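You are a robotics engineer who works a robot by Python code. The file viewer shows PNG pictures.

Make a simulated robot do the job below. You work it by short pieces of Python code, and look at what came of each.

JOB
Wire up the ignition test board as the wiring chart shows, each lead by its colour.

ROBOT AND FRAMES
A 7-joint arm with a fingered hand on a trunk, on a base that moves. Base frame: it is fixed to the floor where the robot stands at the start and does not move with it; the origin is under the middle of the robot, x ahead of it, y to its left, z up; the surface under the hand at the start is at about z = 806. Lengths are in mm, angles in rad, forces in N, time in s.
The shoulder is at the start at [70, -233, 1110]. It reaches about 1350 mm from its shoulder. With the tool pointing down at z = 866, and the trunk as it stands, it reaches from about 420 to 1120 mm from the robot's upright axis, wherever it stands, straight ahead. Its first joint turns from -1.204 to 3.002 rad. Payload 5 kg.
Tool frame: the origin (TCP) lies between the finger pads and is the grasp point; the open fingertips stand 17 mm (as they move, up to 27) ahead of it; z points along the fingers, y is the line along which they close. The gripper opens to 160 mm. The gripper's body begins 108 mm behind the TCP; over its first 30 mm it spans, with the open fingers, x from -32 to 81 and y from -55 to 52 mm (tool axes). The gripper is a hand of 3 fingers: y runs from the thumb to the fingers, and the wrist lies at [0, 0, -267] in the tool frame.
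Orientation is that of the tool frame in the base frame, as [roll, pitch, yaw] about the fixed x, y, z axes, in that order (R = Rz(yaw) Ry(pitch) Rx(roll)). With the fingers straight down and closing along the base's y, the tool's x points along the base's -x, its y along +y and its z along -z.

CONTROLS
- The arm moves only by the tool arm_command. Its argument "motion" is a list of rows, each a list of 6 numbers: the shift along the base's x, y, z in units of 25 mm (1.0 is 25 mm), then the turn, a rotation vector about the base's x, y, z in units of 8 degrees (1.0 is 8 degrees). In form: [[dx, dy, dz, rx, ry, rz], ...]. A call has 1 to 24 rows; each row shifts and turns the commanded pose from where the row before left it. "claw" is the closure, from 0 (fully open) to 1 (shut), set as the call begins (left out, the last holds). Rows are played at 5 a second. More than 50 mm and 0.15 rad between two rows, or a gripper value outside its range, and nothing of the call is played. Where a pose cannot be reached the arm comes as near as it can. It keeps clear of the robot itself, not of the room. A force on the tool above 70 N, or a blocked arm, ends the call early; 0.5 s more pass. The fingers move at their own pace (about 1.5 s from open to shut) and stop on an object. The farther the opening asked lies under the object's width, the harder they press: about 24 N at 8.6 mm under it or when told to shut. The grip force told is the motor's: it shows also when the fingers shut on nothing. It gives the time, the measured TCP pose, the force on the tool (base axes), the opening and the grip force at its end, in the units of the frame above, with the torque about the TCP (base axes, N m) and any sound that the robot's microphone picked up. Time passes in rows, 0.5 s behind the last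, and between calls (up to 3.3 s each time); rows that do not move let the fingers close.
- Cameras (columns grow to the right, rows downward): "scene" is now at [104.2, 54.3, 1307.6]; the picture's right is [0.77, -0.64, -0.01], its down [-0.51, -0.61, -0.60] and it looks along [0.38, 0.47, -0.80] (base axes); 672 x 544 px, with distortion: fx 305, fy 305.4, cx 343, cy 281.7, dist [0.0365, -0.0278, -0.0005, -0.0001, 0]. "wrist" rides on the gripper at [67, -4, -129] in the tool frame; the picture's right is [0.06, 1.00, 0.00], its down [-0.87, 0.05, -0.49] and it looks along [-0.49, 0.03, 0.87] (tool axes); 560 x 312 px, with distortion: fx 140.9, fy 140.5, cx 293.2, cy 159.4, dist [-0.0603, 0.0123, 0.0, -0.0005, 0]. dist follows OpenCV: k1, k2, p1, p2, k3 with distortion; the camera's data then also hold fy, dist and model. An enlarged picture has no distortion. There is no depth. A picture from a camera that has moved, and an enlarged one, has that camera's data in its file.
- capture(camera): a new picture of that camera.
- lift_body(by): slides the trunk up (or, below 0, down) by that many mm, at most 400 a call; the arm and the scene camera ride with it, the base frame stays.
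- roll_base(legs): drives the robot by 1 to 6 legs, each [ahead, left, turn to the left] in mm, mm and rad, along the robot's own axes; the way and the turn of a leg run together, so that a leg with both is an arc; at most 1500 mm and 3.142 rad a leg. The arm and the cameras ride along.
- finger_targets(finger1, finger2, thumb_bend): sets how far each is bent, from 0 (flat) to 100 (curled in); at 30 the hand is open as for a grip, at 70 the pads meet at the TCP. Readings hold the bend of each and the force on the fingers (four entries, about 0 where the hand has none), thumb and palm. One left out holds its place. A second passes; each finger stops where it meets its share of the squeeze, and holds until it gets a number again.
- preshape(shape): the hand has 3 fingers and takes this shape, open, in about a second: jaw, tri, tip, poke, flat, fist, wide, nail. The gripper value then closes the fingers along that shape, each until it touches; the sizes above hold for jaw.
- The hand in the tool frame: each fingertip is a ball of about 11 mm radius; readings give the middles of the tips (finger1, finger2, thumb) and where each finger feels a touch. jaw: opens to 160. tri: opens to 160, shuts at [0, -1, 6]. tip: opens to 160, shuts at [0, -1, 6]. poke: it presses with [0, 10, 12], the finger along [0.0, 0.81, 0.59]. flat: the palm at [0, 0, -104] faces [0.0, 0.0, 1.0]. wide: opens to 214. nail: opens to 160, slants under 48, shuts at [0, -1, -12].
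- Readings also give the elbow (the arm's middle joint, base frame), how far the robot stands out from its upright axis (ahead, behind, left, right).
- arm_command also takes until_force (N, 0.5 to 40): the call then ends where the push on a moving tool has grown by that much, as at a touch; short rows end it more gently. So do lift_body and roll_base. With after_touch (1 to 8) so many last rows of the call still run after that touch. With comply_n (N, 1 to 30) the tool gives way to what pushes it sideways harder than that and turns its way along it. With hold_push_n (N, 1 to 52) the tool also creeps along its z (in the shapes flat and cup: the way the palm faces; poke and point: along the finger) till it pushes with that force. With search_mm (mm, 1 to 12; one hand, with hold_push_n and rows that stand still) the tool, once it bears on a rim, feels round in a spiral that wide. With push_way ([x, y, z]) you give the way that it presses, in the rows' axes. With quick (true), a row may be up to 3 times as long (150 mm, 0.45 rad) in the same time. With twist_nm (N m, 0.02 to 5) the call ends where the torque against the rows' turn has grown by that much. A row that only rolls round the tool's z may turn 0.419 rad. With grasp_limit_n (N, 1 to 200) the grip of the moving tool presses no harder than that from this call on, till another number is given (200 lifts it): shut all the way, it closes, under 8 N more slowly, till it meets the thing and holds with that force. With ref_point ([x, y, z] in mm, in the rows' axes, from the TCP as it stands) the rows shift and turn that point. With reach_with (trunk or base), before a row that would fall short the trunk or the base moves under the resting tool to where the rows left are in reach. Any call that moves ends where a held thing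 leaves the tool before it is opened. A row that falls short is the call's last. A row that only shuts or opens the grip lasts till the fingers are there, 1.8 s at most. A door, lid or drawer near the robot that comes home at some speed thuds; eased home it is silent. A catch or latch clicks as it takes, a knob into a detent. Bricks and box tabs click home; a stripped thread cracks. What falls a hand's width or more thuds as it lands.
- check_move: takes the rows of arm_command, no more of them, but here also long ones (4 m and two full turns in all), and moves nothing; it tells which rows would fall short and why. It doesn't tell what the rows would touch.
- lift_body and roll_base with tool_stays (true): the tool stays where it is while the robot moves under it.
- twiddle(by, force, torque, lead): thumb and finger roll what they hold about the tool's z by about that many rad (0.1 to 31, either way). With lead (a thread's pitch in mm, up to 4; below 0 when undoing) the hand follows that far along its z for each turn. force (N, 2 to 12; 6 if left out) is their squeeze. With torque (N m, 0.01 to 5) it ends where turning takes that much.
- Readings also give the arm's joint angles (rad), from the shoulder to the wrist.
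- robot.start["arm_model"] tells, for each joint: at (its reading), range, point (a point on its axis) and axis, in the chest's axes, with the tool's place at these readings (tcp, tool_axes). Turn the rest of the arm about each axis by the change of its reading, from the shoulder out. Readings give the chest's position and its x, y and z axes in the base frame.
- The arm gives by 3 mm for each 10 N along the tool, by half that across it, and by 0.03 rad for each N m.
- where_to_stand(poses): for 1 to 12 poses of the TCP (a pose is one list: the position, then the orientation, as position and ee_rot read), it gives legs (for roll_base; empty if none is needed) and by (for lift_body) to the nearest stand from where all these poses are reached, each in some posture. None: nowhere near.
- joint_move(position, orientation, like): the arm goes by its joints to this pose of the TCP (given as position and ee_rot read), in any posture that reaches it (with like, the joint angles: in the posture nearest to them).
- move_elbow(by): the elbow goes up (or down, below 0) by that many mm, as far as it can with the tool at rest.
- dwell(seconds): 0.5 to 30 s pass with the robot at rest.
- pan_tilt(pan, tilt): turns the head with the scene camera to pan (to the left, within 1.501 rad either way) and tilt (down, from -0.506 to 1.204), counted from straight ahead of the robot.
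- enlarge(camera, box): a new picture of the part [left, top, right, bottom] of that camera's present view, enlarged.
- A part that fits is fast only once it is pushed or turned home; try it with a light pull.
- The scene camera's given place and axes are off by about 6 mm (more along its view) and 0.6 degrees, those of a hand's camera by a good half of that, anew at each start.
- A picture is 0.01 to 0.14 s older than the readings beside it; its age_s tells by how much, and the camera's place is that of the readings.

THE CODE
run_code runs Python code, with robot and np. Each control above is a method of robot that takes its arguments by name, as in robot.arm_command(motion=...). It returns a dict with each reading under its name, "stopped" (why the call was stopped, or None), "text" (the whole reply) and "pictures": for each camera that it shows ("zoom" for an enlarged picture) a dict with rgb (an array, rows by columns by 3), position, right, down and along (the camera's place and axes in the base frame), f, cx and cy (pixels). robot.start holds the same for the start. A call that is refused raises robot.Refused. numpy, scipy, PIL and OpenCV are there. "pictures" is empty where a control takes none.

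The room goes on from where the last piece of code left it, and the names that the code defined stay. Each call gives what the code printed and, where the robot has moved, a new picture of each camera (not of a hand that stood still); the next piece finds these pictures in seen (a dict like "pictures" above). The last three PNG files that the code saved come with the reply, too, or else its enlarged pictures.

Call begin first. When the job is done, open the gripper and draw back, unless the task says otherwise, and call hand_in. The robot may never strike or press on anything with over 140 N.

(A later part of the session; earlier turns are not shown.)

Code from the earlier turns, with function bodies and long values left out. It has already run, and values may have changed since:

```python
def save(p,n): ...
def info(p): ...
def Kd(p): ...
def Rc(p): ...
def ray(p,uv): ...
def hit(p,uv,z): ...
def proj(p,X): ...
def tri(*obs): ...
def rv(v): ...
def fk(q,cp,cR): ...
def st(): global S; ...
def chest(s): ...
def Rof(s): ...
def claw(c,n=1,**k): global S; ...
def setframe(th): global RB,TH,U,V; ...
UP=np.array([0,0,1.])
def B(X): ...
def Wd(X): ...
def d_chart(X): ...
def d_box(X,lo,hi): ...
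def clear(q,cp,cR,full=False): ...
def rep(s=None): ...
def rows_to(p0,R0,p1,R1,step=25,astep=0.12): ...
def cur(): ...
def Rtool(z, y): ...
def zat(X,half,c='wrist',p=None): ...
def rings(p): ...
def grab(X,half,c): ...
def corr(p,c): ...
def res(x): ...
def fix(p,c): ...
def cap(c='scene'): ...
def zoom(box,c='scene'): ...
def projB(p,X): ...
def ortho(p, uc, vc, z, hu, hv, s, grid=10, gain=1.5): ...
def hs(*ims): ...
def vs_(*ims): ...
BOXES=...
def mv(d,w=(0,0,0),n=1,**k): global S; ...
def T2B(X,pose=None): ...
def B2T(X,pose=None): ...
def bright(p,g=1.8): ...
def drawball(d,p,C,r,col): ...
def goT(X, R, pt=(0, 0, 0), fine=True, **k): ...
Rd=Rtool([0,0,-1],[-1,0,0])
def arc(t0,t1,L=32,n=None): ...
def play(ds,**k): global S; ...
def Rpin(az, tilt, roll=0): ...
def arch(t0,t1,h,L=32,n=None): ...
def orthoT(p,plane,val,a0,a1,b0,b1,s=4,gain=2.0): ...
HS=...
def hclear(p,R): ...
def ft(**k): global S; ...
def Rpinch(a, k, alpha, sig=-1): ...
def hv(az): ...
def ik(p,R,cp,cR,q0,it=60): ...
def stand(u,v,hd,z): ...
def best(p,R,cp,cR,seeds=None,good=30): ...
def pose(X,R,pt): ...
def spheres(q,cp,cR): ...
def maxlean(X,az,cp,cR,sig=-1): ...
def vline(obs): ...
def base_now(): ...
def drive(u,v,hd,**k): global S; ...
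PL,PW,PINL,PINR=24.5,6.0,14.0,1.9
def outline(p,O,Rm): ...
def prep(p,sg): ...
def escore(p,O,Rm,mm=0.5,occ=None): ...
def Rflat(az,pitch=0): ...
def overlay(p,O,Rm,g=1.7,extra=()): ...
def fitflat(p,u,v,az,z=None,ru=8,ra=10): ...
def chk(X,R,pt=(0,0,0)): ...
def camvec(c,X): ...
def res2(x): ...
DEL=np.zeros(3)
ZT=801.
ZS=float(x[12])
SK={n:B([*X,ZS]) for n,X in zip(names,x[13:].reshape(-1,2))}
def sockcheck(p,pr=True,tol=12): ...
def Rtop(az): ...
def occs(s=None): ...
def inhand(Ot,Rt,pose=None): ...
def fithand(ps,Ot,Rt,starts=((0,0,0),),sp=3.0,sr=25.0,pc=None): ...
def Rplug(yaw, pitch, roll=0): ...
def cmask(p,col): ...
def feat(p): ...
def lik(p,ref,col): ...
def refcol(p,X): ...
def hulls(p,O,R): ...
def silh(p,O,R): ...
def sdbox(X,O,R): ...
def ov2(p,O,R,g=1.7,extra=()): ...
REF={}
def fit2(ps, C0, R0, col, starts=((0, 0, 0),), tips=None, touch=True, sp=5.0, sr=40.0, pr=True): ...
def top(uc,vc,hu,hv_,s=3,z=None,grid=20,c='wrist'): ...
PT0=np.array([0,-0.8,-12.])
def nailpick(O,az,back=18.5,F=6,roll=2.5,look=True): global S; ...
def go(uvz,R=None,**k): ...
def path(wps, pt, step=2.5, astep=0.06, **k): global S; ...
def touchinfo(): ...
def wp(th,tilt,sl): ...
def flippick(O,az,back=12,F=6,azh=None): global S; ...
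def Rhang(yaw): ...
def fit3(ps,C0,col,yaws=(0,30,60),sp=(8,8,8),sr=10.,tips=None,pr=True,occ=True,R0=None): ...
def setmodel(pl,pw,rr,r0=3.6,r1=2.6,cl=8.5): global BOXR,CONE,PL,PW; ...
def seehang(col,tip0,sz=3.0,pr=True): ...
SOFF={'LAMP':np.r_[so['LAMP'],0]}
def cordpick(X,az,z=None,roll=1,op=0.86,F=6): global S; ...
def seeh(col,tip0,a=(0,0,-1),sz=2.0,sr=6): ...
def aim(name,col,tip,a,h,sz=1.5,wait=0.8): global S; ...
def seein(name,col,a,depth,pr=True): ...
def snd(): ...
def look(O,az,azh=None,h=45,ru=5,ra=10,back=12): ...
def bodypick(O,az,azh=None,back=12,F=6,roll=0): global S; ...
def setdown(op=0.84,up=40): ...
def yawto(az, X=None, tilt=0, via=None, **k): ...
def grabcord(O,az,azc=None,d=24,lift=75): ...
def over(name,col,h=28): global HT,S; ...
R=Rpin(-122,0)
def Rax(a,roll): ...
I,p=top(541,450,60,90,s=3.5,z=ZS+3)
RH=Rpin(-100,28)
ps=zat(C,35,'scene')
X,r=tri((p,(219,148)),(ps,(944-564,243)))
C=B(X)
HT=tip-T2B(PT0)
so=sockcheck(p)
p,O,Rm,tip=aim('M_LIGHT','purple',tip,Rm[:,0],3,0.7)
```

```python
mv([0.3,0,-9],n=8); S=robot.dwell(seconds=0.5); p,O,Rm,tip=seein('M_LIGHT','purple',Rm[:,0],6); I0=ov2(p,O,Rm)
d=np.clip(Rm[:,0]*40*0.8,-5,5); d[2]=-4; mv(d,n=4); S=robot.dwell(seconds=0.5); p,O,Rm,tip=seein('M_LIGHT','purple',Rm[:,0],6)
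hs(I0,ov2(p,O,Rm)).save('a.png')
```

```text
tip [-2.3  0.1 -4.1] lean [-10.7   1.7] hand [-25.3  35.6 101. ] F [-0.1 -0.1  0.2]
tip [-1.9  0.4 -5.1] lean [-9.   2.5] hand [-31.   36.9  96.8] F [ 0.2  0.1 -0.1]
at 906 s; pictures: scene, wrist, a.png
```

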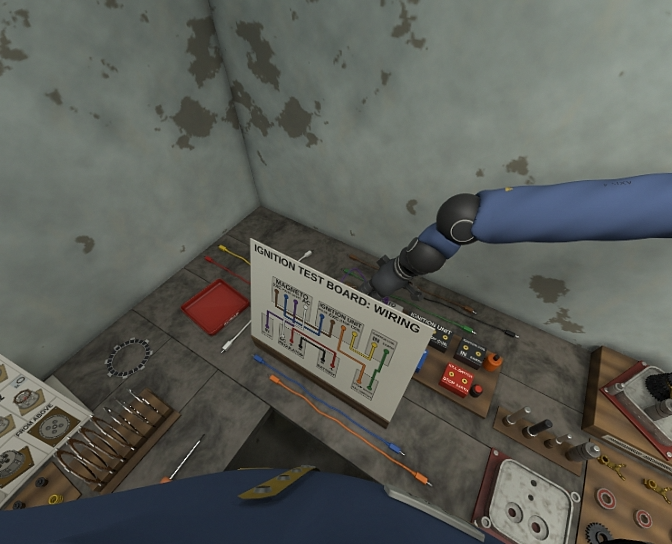

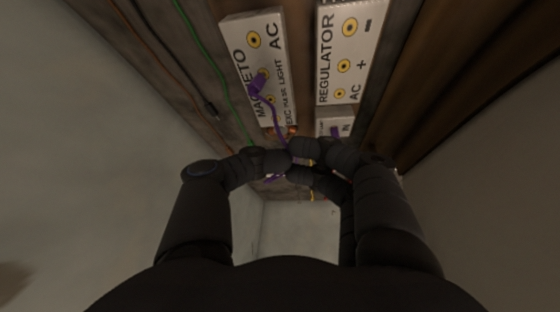

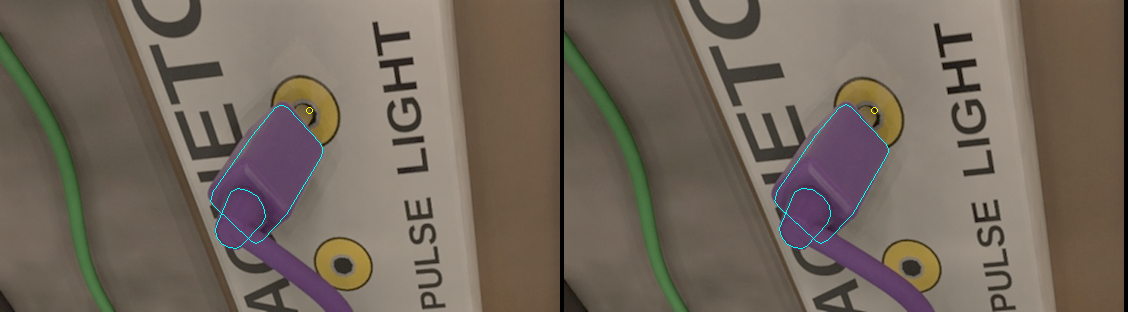

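```python
for d in ([-10,0,0],[-6,0,-2]):
    mv(d,n=4); S=robot.dwell(seconds=0.5); p,O,Rm,tip=seein('M_LIGHT','purple',Rm[:,0],6)
I0=ov2(p,O,Rm)
mv([10,0,-6],n=4); S=robot.dwell(seconds=0.5); p,O,Rm,tip=seein('M_LIGHT','purple',Rm[:,0],6)
hs(I0,ov2(p,O,Rm)).save('a.png')
```

```text
tip [ 0.2 -0.5 -9.2] lean [ 5.7 -1. ] hand [-41.5  37.8  95.5] F [-0.1  0.1 -0.2]
tip [ 0.4 -0.5 -5.1] lean [11.1 -1.7] hand [-48.4  38.   94.4] F [-0.2  0.1 -0.2]
tip [-1.  -0.9 -3.7] lean [-4.1 11. ] hand [-37.1  36.7  89.6] F [-0.3  0.1  0.1]
at 911 s; pictures: scene, wrist, a.png
```

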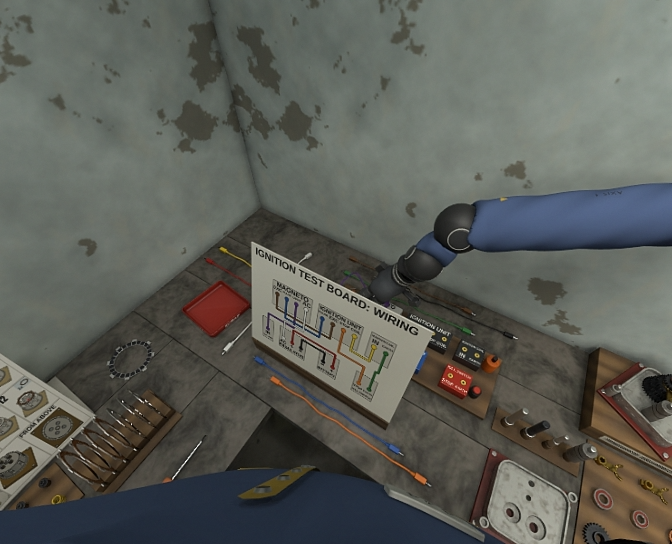

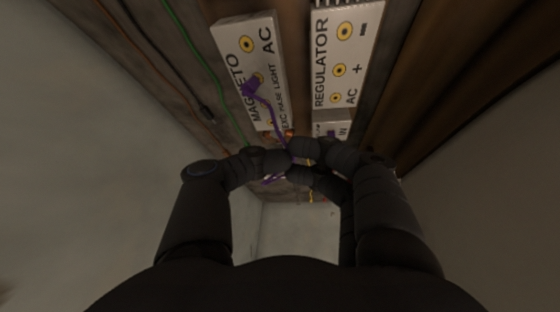

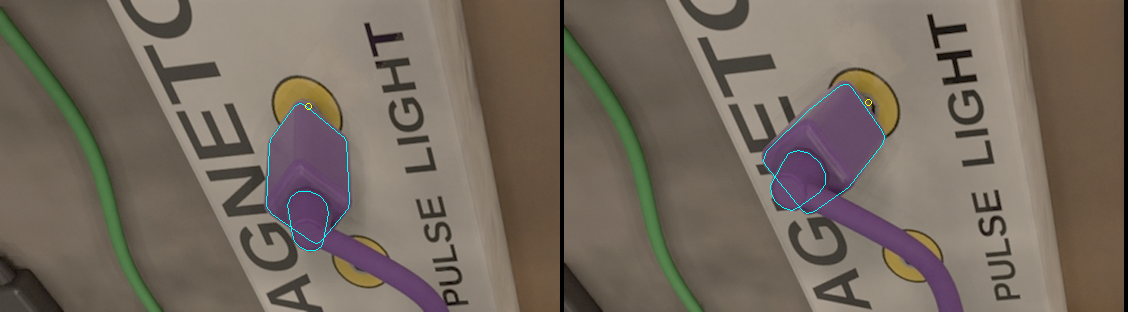

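```python
c=SK['M_LIGHT']
goT(c+[5,52,80],Rpin(-115,15),PT0,step=5,astep=0.05); goT(c+[45,45,65],Rpin(-135,5),PT0,step=5,astep=0.05)
claw(0.7,3); mv([0,0,30],n=4); goT(c+[0,10,130],Rpin(-90,15),PT0,step=10); st()
p,O,Rm,tip=seein('M_LIGHT','purple',(0,0,-1),6)
I,_=top(530,490,120,110,s=2,z=870); hs(ov2(p,O,Rm),I).save('a.png')
```

```text
tip [ -1.5  19.6 -11.6] lean [-1.  23.5] hand [ -1.3  10.1 131.1] F [-0.4  0.2 -0. ]
at 921 s; pictures: scene, wrist, a.png
```

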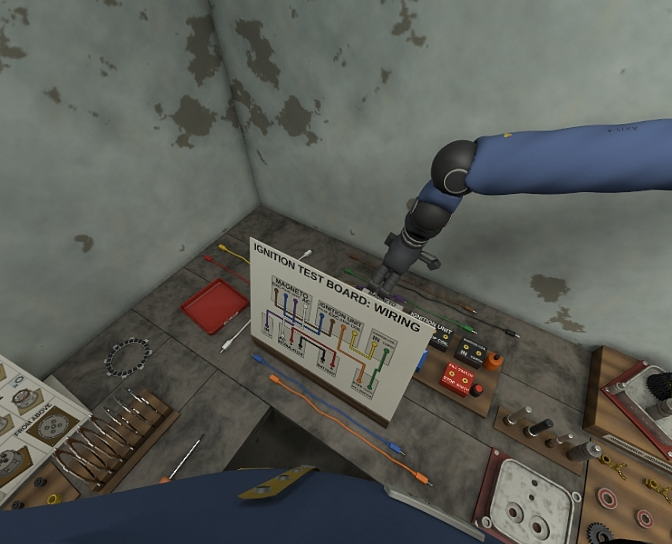

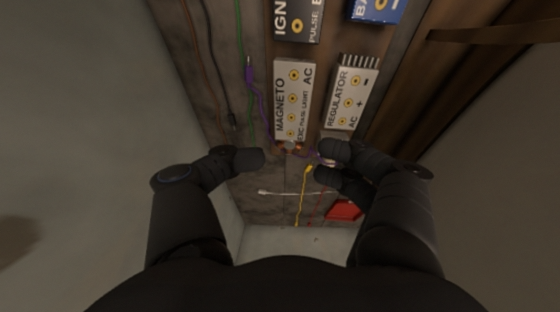

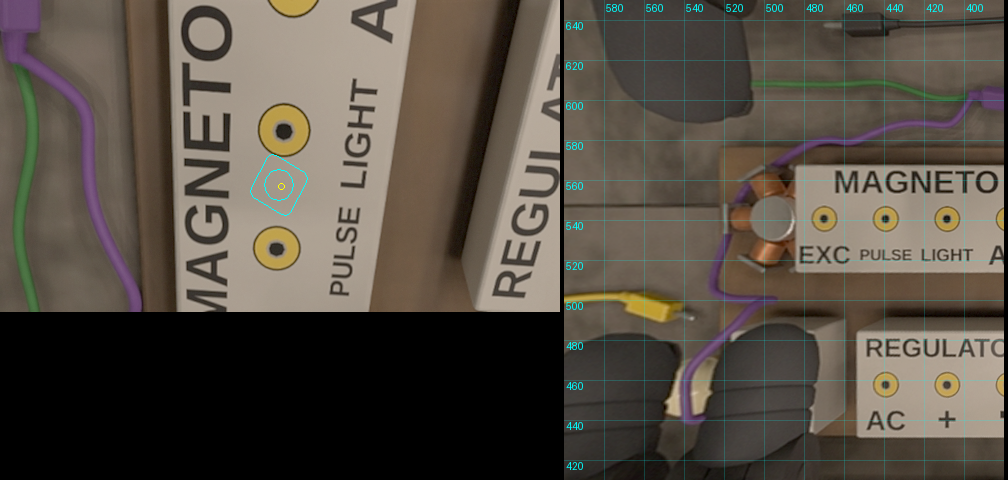

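```python
claw(0.3,2); goT([560,500,1000],Rd,PT0,step=15); st()
I,p=top(545,490,125,150,s=3.2,z=815); I.save('a.png')
```

```text
at 924 s; pictures: scene, wrist, a.png
```

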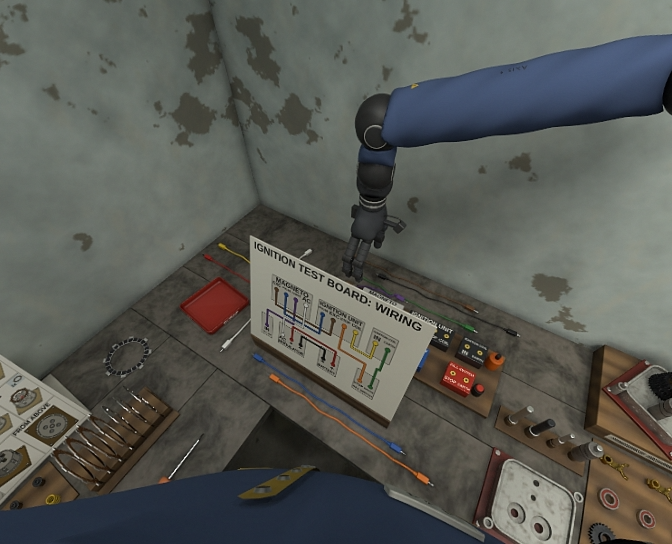

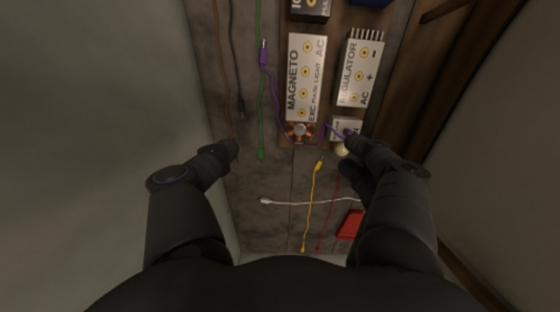

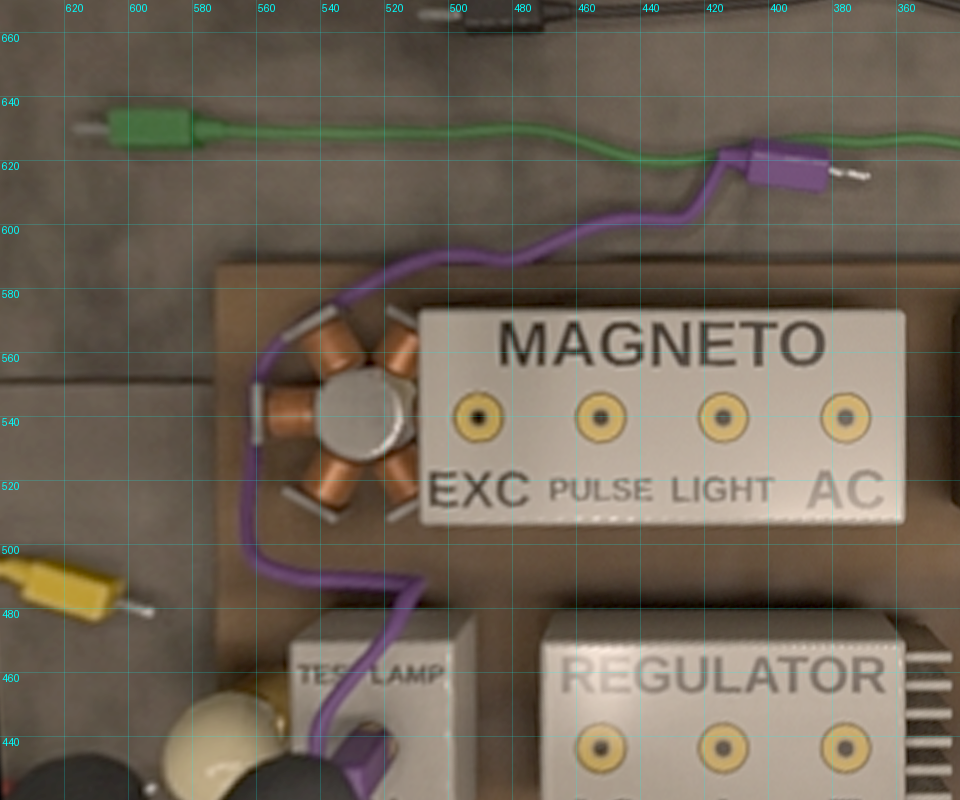

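```python
print(BOXES)
I,p=top(560,480,190,200,s=3,z=815); I.save('a.png'); save(cap('wrist'),'b.png')
```

```text
{'plinthbase': ([520, -420, 800], [750, -140, 890]), 'plinth': ([540, -400, 800], [750, -170, 990]), 'shafts': ([400, -160, 800], [455, 30, 925]), 'crank': ([600, -1300, 800], [750, -520, 1090]), 'clutch': ([-480, 930, 800], [100, 1110, 1100])}
at 924 s; pictures: a.png, b.png
```

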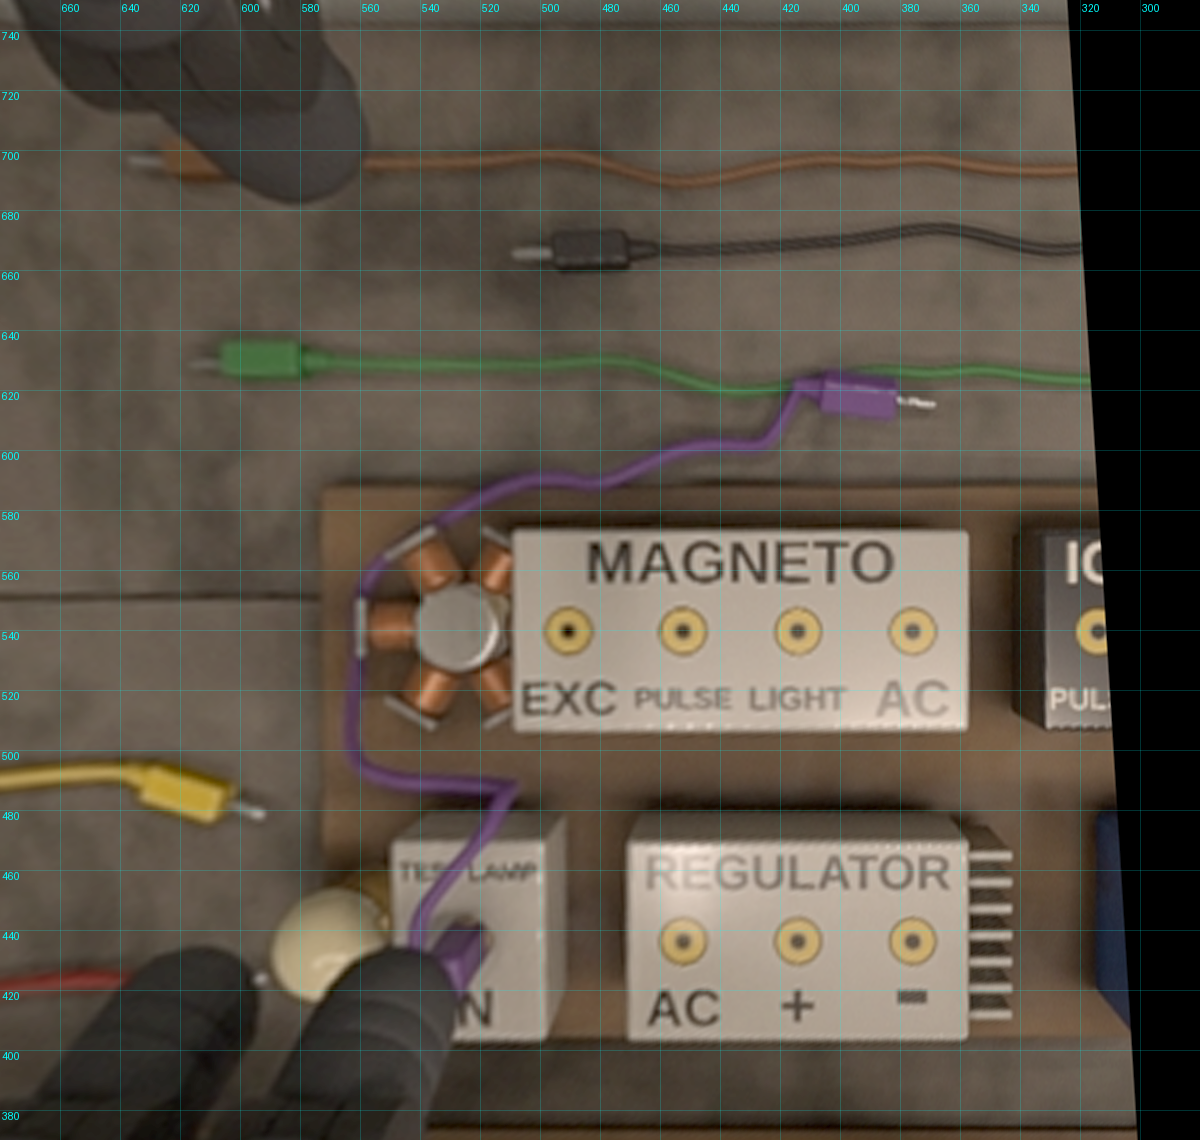

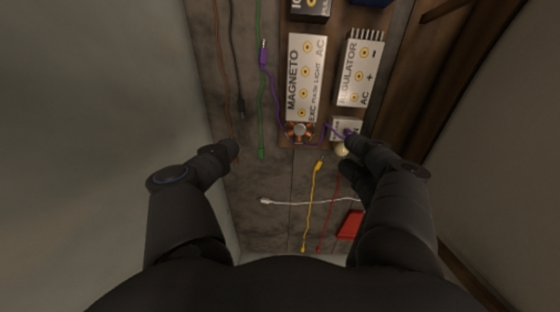

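```python
claw(0.84,2)
yawto(80,X=(625,600,960)); rep()
O,az=look(np.array([630,606,ZT+6.]),90,80)
REF['green','wrist']=refcol(PLK,O-hv(az)*12); print(REF)
IMP.save('a.png'); rep()
```

```text
t 932.7 uvz [624.9 600.6 946.8] F [ 0.7 -0.   0. ] w 26.3 g 0.0 stop None q [1.883, -0.035, -2.3, 1.485, -0.859, 0.358, -2.642] elb [ 555.6  243.4 1551.9] {'wall': (48, 'hand')}
plug [632.1 608.2 807. ] 89.7 67
{('purple', 'wrist'): array([0.6, 0.7, 3.9], dtype=float32), ('purple', 'scene'): array([0.5, 0.7, 3.9], dtype=float32), ('green', 'wrist'): array([-0.3, -0.5,  4. ], dtype=float32)}
t 934.9 uvz [632.6 596.4 845.1] F [-0.6  0.  -0.8] w 26.3 g 0.0 stop None q [1.749, -0.061, -2.36, 1.395, -0.806, 0.298, -2.677] elb [ 563.9  262.2 1478.3] {'wall': (41, 'hand'), 'top': (71, 'hand')}
at 935 s; pictures: scene, wrist, a.png
```

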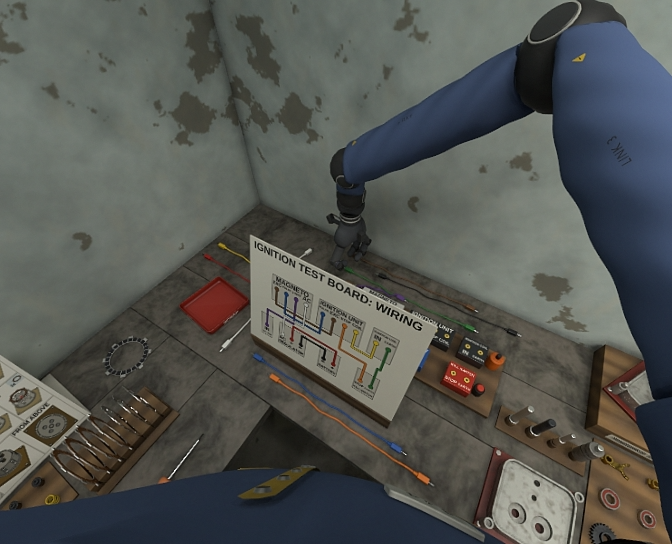

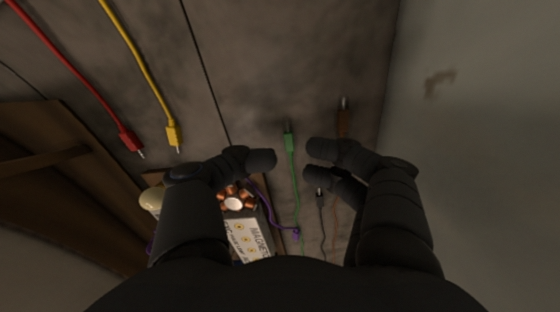

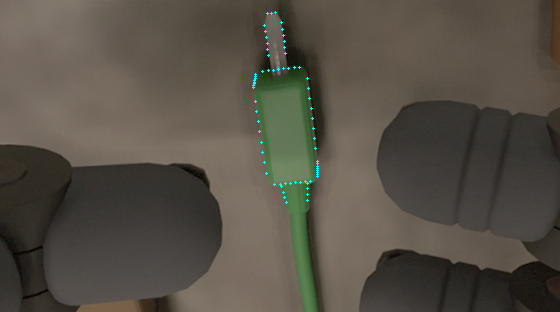

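```python
bodypick(O,az,85)
p1=zat(T2B(PT0),50,'wrist')
goT([625,690,835],Rpin(85,0),PT0,step=12)
setdown(); 
O,az=look(np.array([626,702,ZT+6.]),85,85,ru=8)
hs(bright(p1),IMP).save('a.png'); rep()
```

```text
down [ 0.1 -0.9  0.2] True
shut 8.2 [3.2, 3.1, 0.0, 0.1, 5.0, 0.1]
up 7.6 None
plug [627.9 702.2 807. ] 83.7 65
t 949.8 uvz [625.8 691.1 844.2] F [-0.6  0.4  0.3] w 27.2 g 0.1 stop None q [1.644, -0.199, -2.311, 1.126, -0.89, 0.363, -2.845] elb [ 530.6  328.5 1437.7] {'wall': (46, 'hand'), 'top': (71, 'hand')}
at 950 s; pictures: scene, wrist, a.png
```

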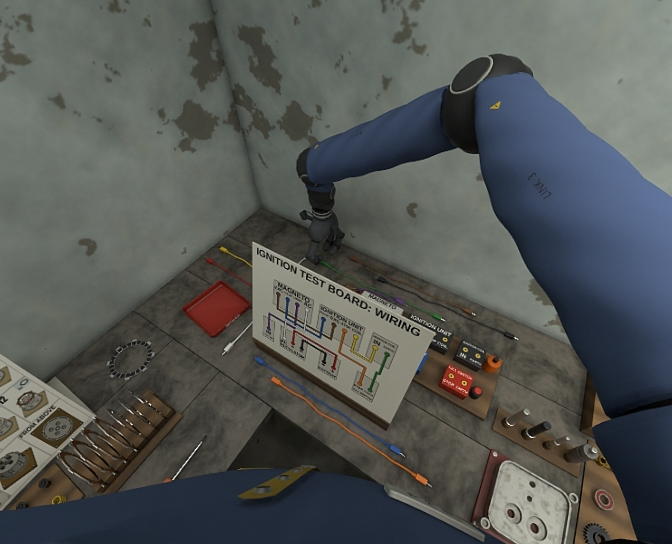

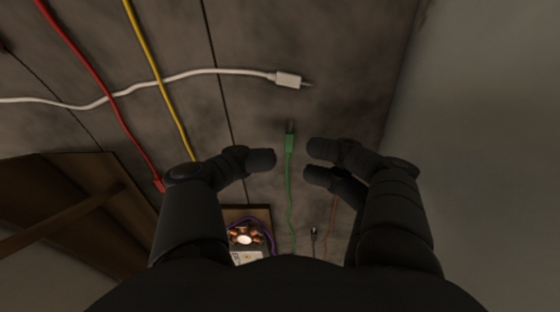

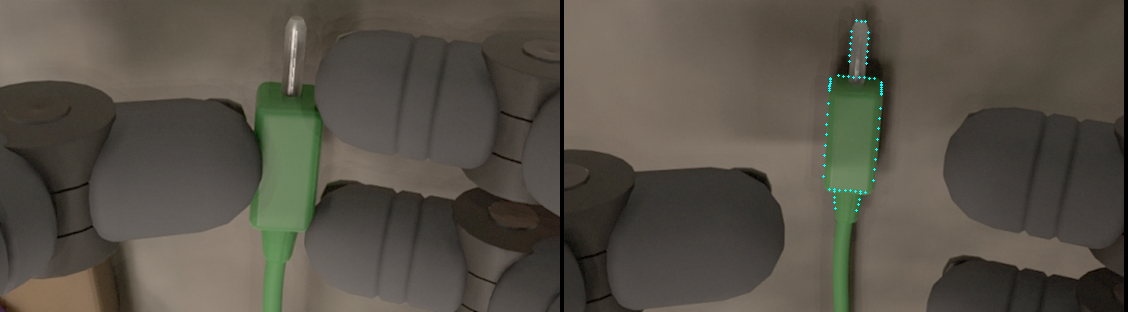

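```python
grabcord(O,az,87,d=26,lift=90)
p1=zat(T2B(PT0)+[0,15,-20],70,'wrist'); save(p1,'a.png'); rep()
print(chk([620,400,1150],Rpin(-10,0),PT0))
```

```text
down -0.2
shut 0.0 [[15.1, 5.2, -11.0], [-14.8, 4.1, -11.2], [-0.1, -10.6, -11.9]] [None, None, [0.6, -10.9, -0.6]] [0.1, 0.0, 0.1, 0.0, 2.8, 0.0]
t 961.0 uvz [626.5 642.5 888.4] F [-0.2 -0.7 -1. ] w 0.0 g 6.0 stop None q [1.74, -0.106, -2.29, 1.325, -0.887, 0.307, -2.829] elb [ 553.2  286.5 1494.1] {'wall': (49, 'hand'), 'top': (116, 'hand')}
every row is in reach
fingertips at the last pose, as now bent (base frame): [[552.0, 499.0, 1150.0], [522.0, 500.0, 1150.0], [537.0, 515.0, 1151.0]]
at 961 s; pictures: scene, wrist, a.png
```

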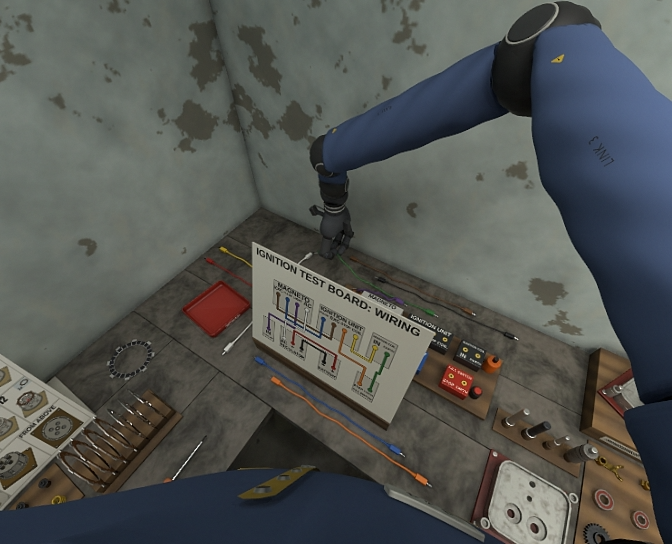

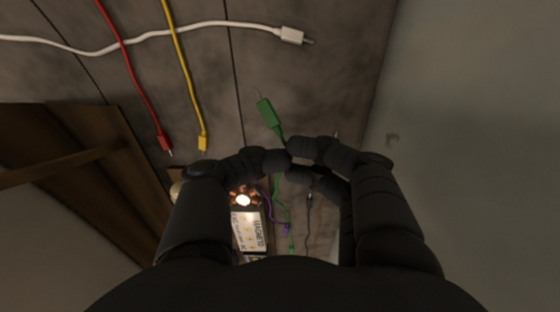

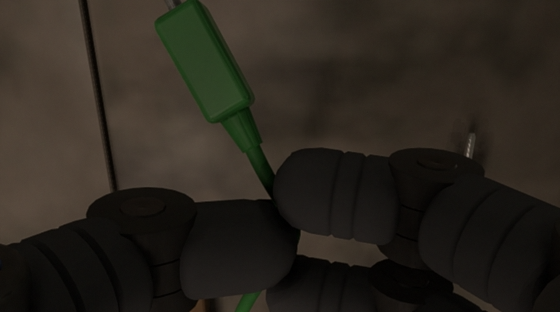

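```python
goT([615,540,1060],Rpin(20,0),PT0,step=14,astep=0.1,fine=False); rep()
goT([615,400,1180],Rpin(-45,0),PT0,step=14,astep=0.1,fine=False); rep()
print(chk([615,300,1300],Rpin(-90,0),PT0))
goT([615,300,1300],Rpin(-90,0),PT0,step=14,astep=0.1,fine=False); rep()
S=robot.dwell(seconds=1.5)
p=zat([615,300,1050],150,'scene'); save(p,'a.png')
```

```text
t 965.1 uvz [ 614.9  538.6 1050.2] F [ 0.7 -0.3 -0.5] w 0.0 g 6.1 stop None q [1.845, 0.185, -1.997, 1.637, -1.182, 0.239, -1.691] elb [ 597.8  134.5 1559.4] {'wall': (51, 'hand')}
t 969.5 uvz [ 612.7  398.8 1166.9] F [-0.1  0.5 -0.1] w 0.0 g 6.0 stop None q [2.075, 0.426, -2.004, 1.901, -1.227, 0.36, -0.574] elb [ 573.3  -12.3 1645.8] {'wall': (65, 'hand')}
every row is in reach
fingertips at the last pose, as now bent (base frame): [[548.0, 390.0, 1298.0], [544.0, 420.0, 1298.0], [560.0, 408.0, 1299.0]]
t 972.6 uvz [ 614.2  300.2 1288.8] F [-0.4  0.4  0. ] w 0.0 g 5.9 stop None q [2.309, 0.569, -2.058, 1.979, -1.283, 0.532, 0.113] elb [ 511.1 -115.4 1728.7] {'wall': (60, 'hand')}
at 975 s; pictures: scene, wrist, a.png
```

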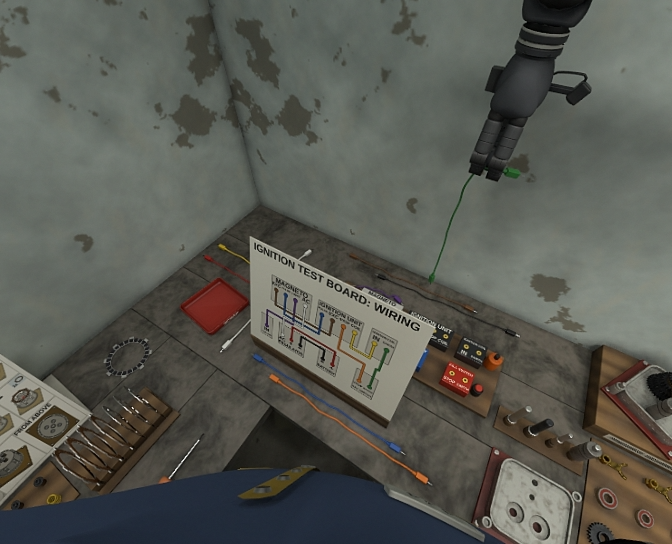

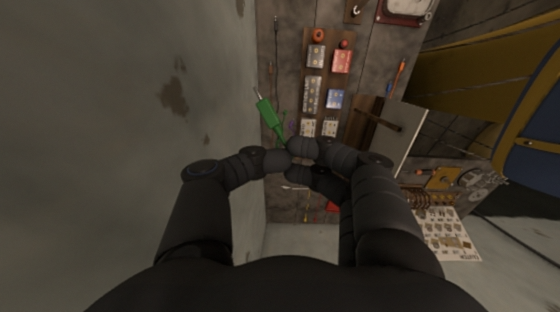

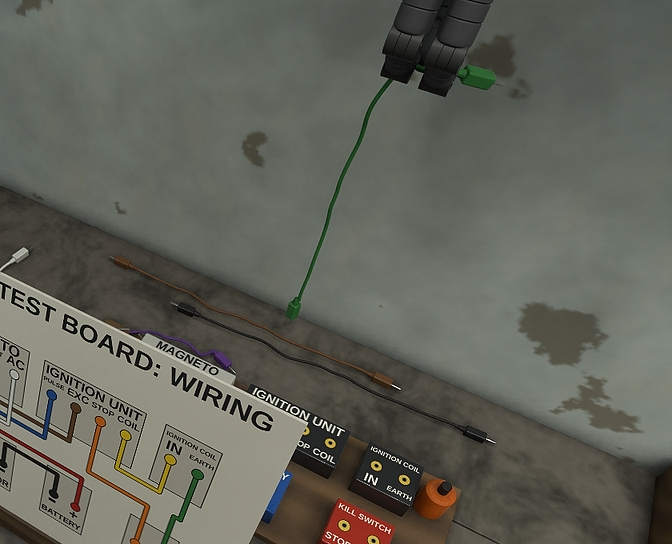

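```python
goT([600,200,1300],Rpin(-100,40),PT0,step=14,astep=0.08); rep()
S=robot.dwell(seconds=1)
X=T2B([45,-15,0])
ps=zat(X,40,'scene'); pw=zat(X,60,'wrist')
hs(bright(ps,1.2),bright(pw,1.3)).save('a.png')
```

```text
t 981.9 uvz [ 600.8  210.2 1290.6] F [-0.7 -0.2 -0.2] w 0.0 g 6.0 stop None q [2.264, 1.244, -1.984, 2.293, -0.894, 0.278, 0.176] elb [ 407.  -421.1 1531.5] {'wall': (81, 'hand')}
at 984 s; pictures: scene, wrist, a.png
```

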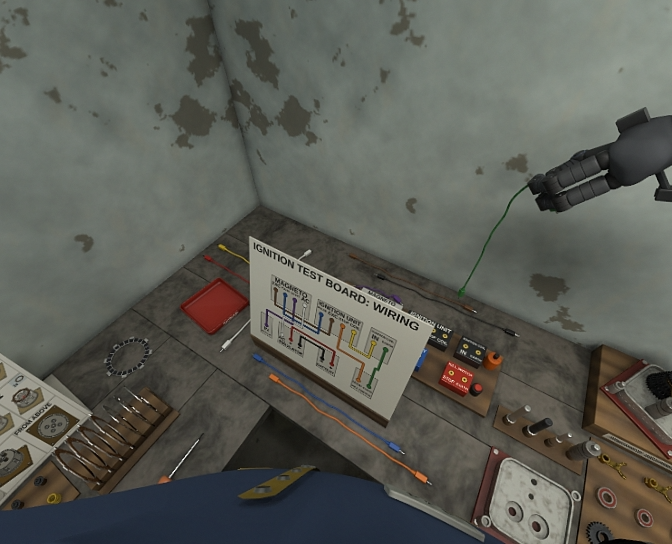

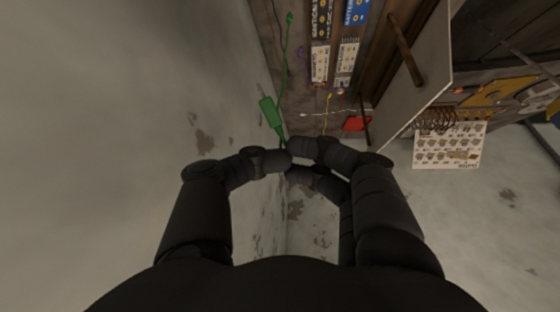

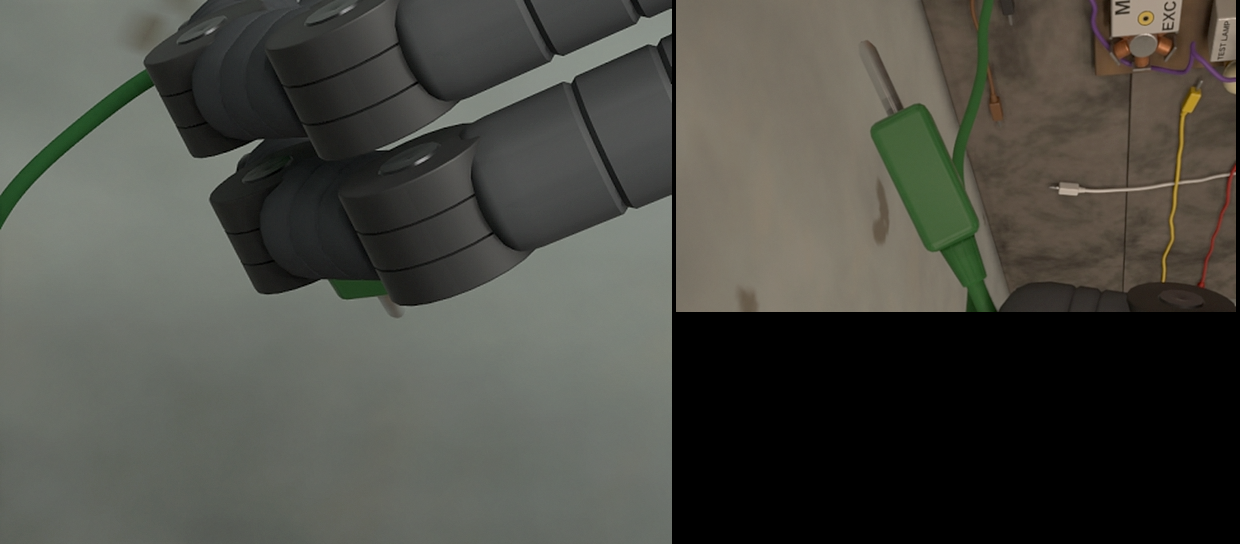

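```python
X,res=tri((ps,(397,312)),(pw,(192,46))); tip=B(X); print(tip,res,'tool',B2T(tip))
print(PL,PINL,DEL)
```

```text
[ 623.6  157.  1248.3] [0.4 0.4] tool [ 64.  -32.1   1. ]
24 14.0 [0. 0. 0.]
at 984 s; pictures: none, as the robot has not moved
```

```python
TIPT=B2T(tip)
p1=zoom([432,268,492,317],'scene'); p2=zoom([259,0,319,34],'wrist')
hs(bright(p1,1.2),bright(p2,1.5)).save('a.png')
X,res=tri((cap('scene'),(462,293)),(cap('wrist'),(289,17))); print(B(X),res,B(X)-T2B(PT0))
print(HS)
```

```text
[622.3 236.4 948.7] [0. 0.] [  21.9   34.1 -351. ]
[[   0.    0. -267.   52.]
 [   0.    0. -220.   42.]
 [   0.    0. -180.   42.]
 [   0.  -20. -135.   36.]
 [   0.   20. -135.   36.]
 [  67.   -4. -129.   20.]
 [  40.   -4. -129.   12.]
 [  15.   56.  -51.   15.]
 [ -15.   56.  -51.   15.]
 [   0.  -57.  -51.   16.]]
at 988 s; pictures: a.png
```

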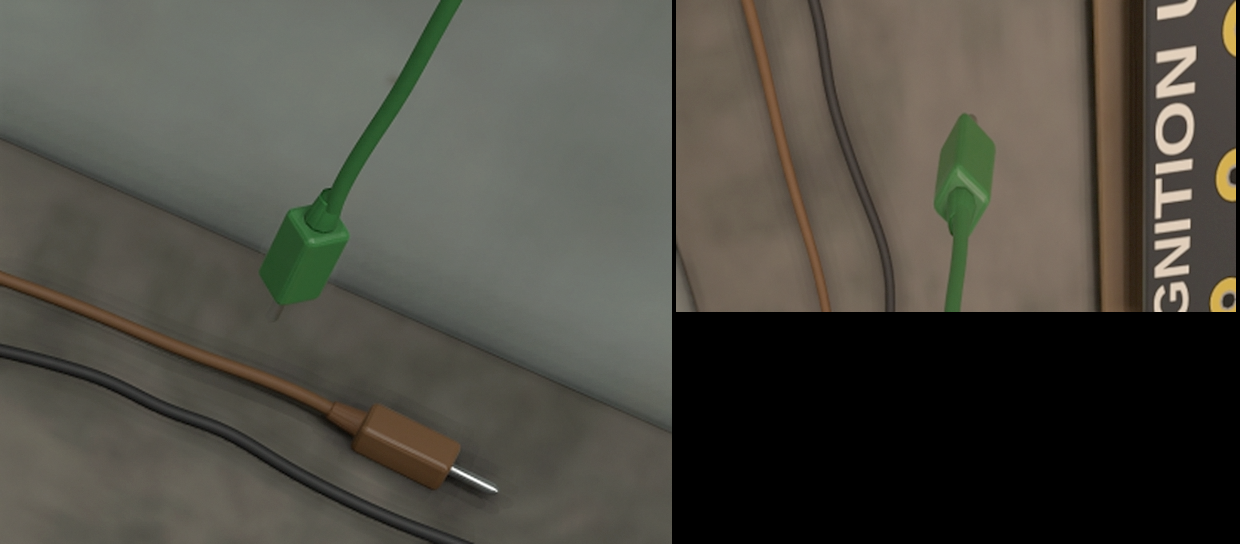

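```python
RL=Rpin(-100,25)
print(chk([592,-104,1280],RL,PT0))
goT([592,50,1300],RL,PT0,step=14,fine=False); rep()
goT([592,-104,1290],RL,PT0,step=12,fine=False); rep()
goT([592,-104,1200],RL,PT0,step=10,fine=False); rep()
S=robot.dwell(seconds=1.5)
p1=zat([612,-70,830],50,'scene'); p2=zat([612,-70,830],40,'wrist')
hs(bright(p1,1.2),bright(p2,1.5)).save('a.png')
```

```text
would fall short: row 6, 7 (row 6: joint 1, 5 at its end (1 is at the shoulder); short by 12.0 mm and 0.017 rad; another posture of the arm reaches the last pose; with reach_with the robot looks for a place from which the rows are in reach)
fingertips at the last pose, as now bent (base frame): [[596.0, -10.0, 1272.0], [597.0, 17.0, 1285.0], [611.0, 3.0, 1279.0]]
t 994.1 uvz [ 593.2   54.9 1288.4] F [ 0.9  0.9 -0.4] w 0.0 g 5.7 stop None q [2.375, 1.361, -1.957, 2.255, -1.33, 0.424, -0.045] elb [ 361.  -456.3 1513.2] {'wall': (87, 'hand')}
t 997.3 uvz [ 592.3  -40.9 1281.2] F [ 0.3  1.4 -0.2] w 0.0 g 6.1 stop None q [2.944, 1.48, -2.485, 2.197, -1.457, 0.478, -0.26] elb [ 298.5 -496.1 1466.8] {'wall': (86, 'hand')}
Traceback (most recent call last):
  File "code122", line 4, in <module>
    goT([592,-104,1290],RL,PT0,step=12,fine=False); rep()
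    ~~~^^^^^^^^^^^^^^^^^^^^^^^^^^^^^^^^^^^^^^^^^^^
  File "code22", line 7, in goT
    go(tgt,R,**k)
    ~~^^^^^^^^^^^
  File "code66", line 9, in go
    if e>7 or a>0.05: rep(); raise Exception(f'fell short {e:.0f} mm {a:.2f} rad')
                             ^^^^^^^^^^^^^^^^^^^^^^^^^^^^^^^^^^^^^^^^^^^^^^^^^^^^^
Exception: fell short 58 mm 0.00 rad
at 997 s; pictures: scene, wrist
```

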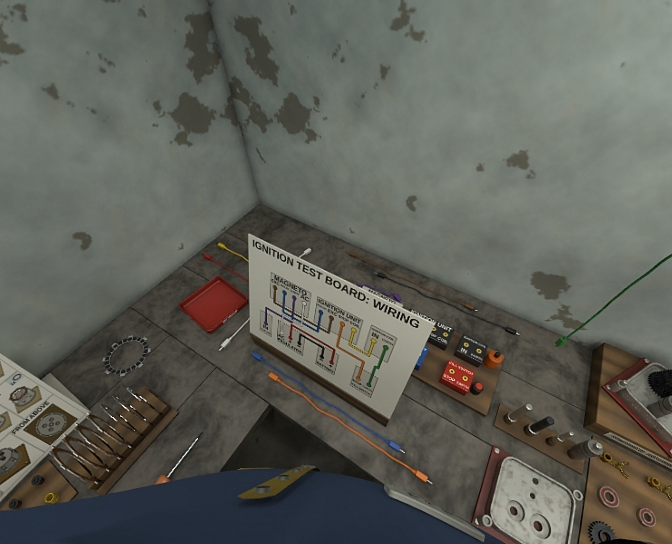

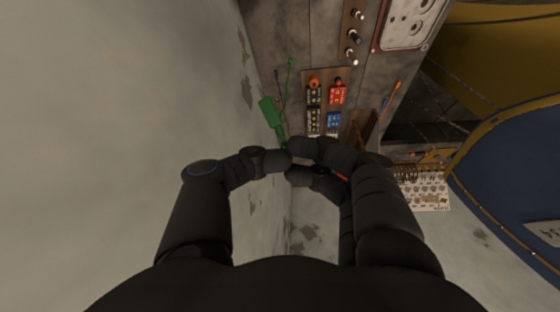

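```python
RL=Rpin(-100,30)
print(chk([592,-90,1200],RL,PT0))
goT([592,-45,1215],RL,PT0,step=10,fine=False); rep()
print(chk([592,-95,1195],RL,PT0))
```

```text
would fall short: row 1, 2, 3 (row 1: joint 1, 5 at its end (1 is at the shoulder); short by 28.0 mm and 0.017 rad; another posture of the arm reaches the last pose; with reach_with the robot looks for a place from which the rows are in reach)
fingertips at the last pose, as now bent (base frame): [[594.0, 5.0, 1193.0], [595.0, 31.0, 1208.0], [609.0, 18.0, 1202.0]]
t 1003.0 uvz [ 592.9  -37.4 1205.8] F [-0.  -0.6 -0.9] w 0.0 g 6.6 stop None q [2.714, 1.646, -2.363, 2.229, -1.389, 0.353, -0.328] elb [ 275.7 -510.7 1383.9] {'wall': (86, 'hand')}
every row is in reach
fingertips at the last pose, as now bent (base frame): [[594.0, -2.0, 1187.0], [595.0, 24.0, 1202.0], [609.0, 11.0, 1195.0]]
at 1003 s; pictures: scene, wrist
```

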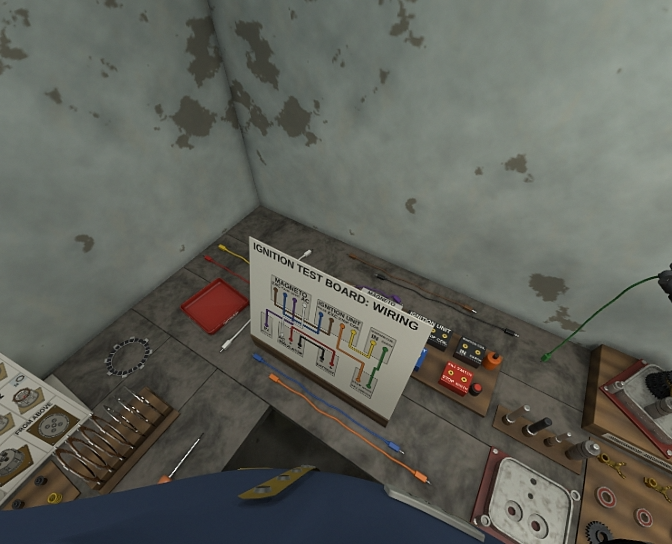

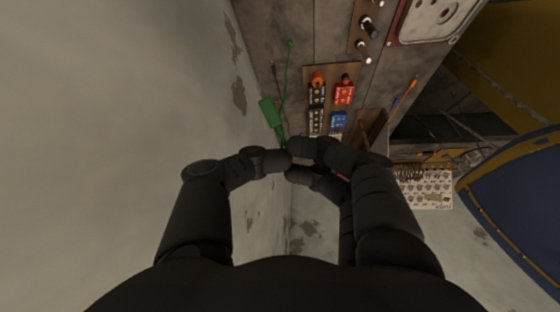

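```python
goT([592,-98,1195],RL,PT0,step=10,fine=False); S=robot.dwell(seconds=1.5)
goT([592,-95,1172],RL,PT0,step=6,fine=False)
goT([596,-20,1140],RL,PT0,step=10,fine=False)
goT([600,90,1040],RL,PT0,step=12,fine=False); rep()
I,p=top(600,30,120,150,s=3,c='scene'); I.save('a.png')
```

```text
t 1018.2 uvz [ 600.8   94.9 1028.8] F [-0.2 -0.7 -0.2] w 0.0 g 6.2 stop None q [2.011, 1.37, -2.217, 2.257, -0.84, 0.033, -0.204] elb [ 384.5 -452.  1441.3] {'wall': (79, 'hand')}
at 1018 s; pictures: scene, wrist, a.png
```

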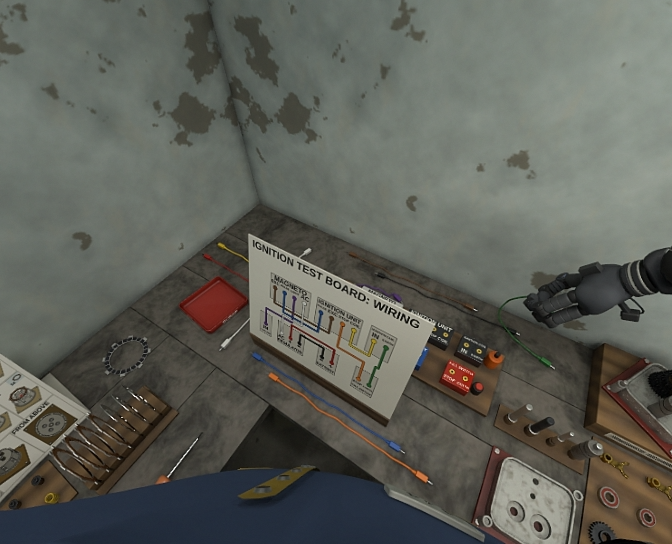

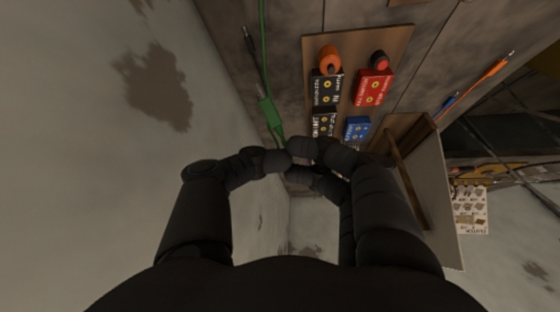

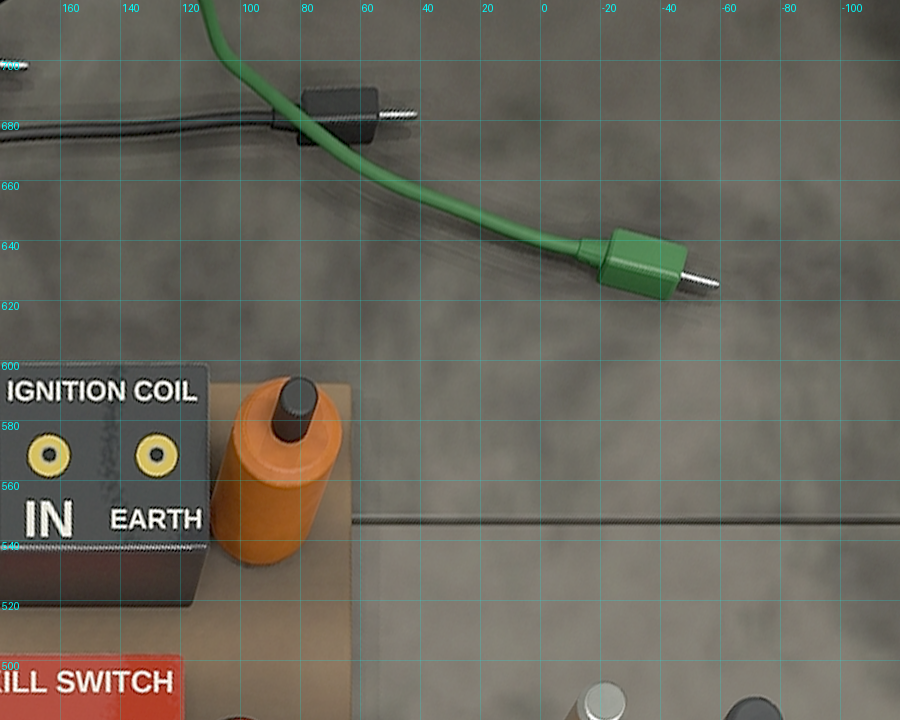

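```python
def Rhold(phi,th,at):
    dl=np.degrees(np.arctan2(-at[1],at[0])); h=hv(phi); ax=np.cross(UP,h)
    return RB@rv(ax*np.radians(th))@RB.T@Rpin(phi-dl,0)
AT=TIPT-[8,-3,-4]; AT/=np.linalg.norm(AT)
RH=Rhold(-122,62,AT); print(B(RH@AT),B(RH[:,2]))
tg=SK['C_EARTH']+[0,0,60]
print(chk(tg,RH,TIPT), hclear(Wd(SK['C_EARTH'])-RH@TIPT,RH))
goT(tg,RH,TIPT,step=12,astep=0.08); rep()
goT(SK['C_EARTH']+[0,0,20],RH,TIPT,step=8); S=robot.dwell(seconds=0.7); rep()
ps=zat(SK['C_EARTH']+[0,0,25],35,'scene'); pw=zat(SK['C_EARTH']+[0,0,25],60,'wrist')
hs(bright(ps,1.2),bright(pw,1.5)).save('a.png')
```

```text
[-0.2 -0.3 -0.9] [ 0.5  0.7 -0.5]
every row is in reach
fingertips at the last pose, as now bent (base frame): [[504.0, 250.0, 968.0], [522.0, 256.0, 991.0], [524.0, 244.0, 974.0]] (5, 'shafts', 5)
t 1022.6 uvz [558.7 162.  971.8] F [ 0.1 -0.6 -0.9] w 0.0 g 5.9 stop None q [1.407, 1.445, -2.229, 2.379, 0.243, -0.33, -0.014] elb [ 344.3 -473.7 1358.1] {'shafts': (44, 'hand')}
t 1025.9 uvz [559.7 162.6 933. ] F [-0.7  0.9  0.4] w 0.0 g 6.0 stop None q [1.312, 1.401, -2.215, 2.332, 0.33, -0.309, -0.061] elb [ 360.1 -456.9 1337.1] {'top': (111, 'hand'), 'shafts': (12, 'hand')}
at 1026 s; pictures: scene, wrist, a.png
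```

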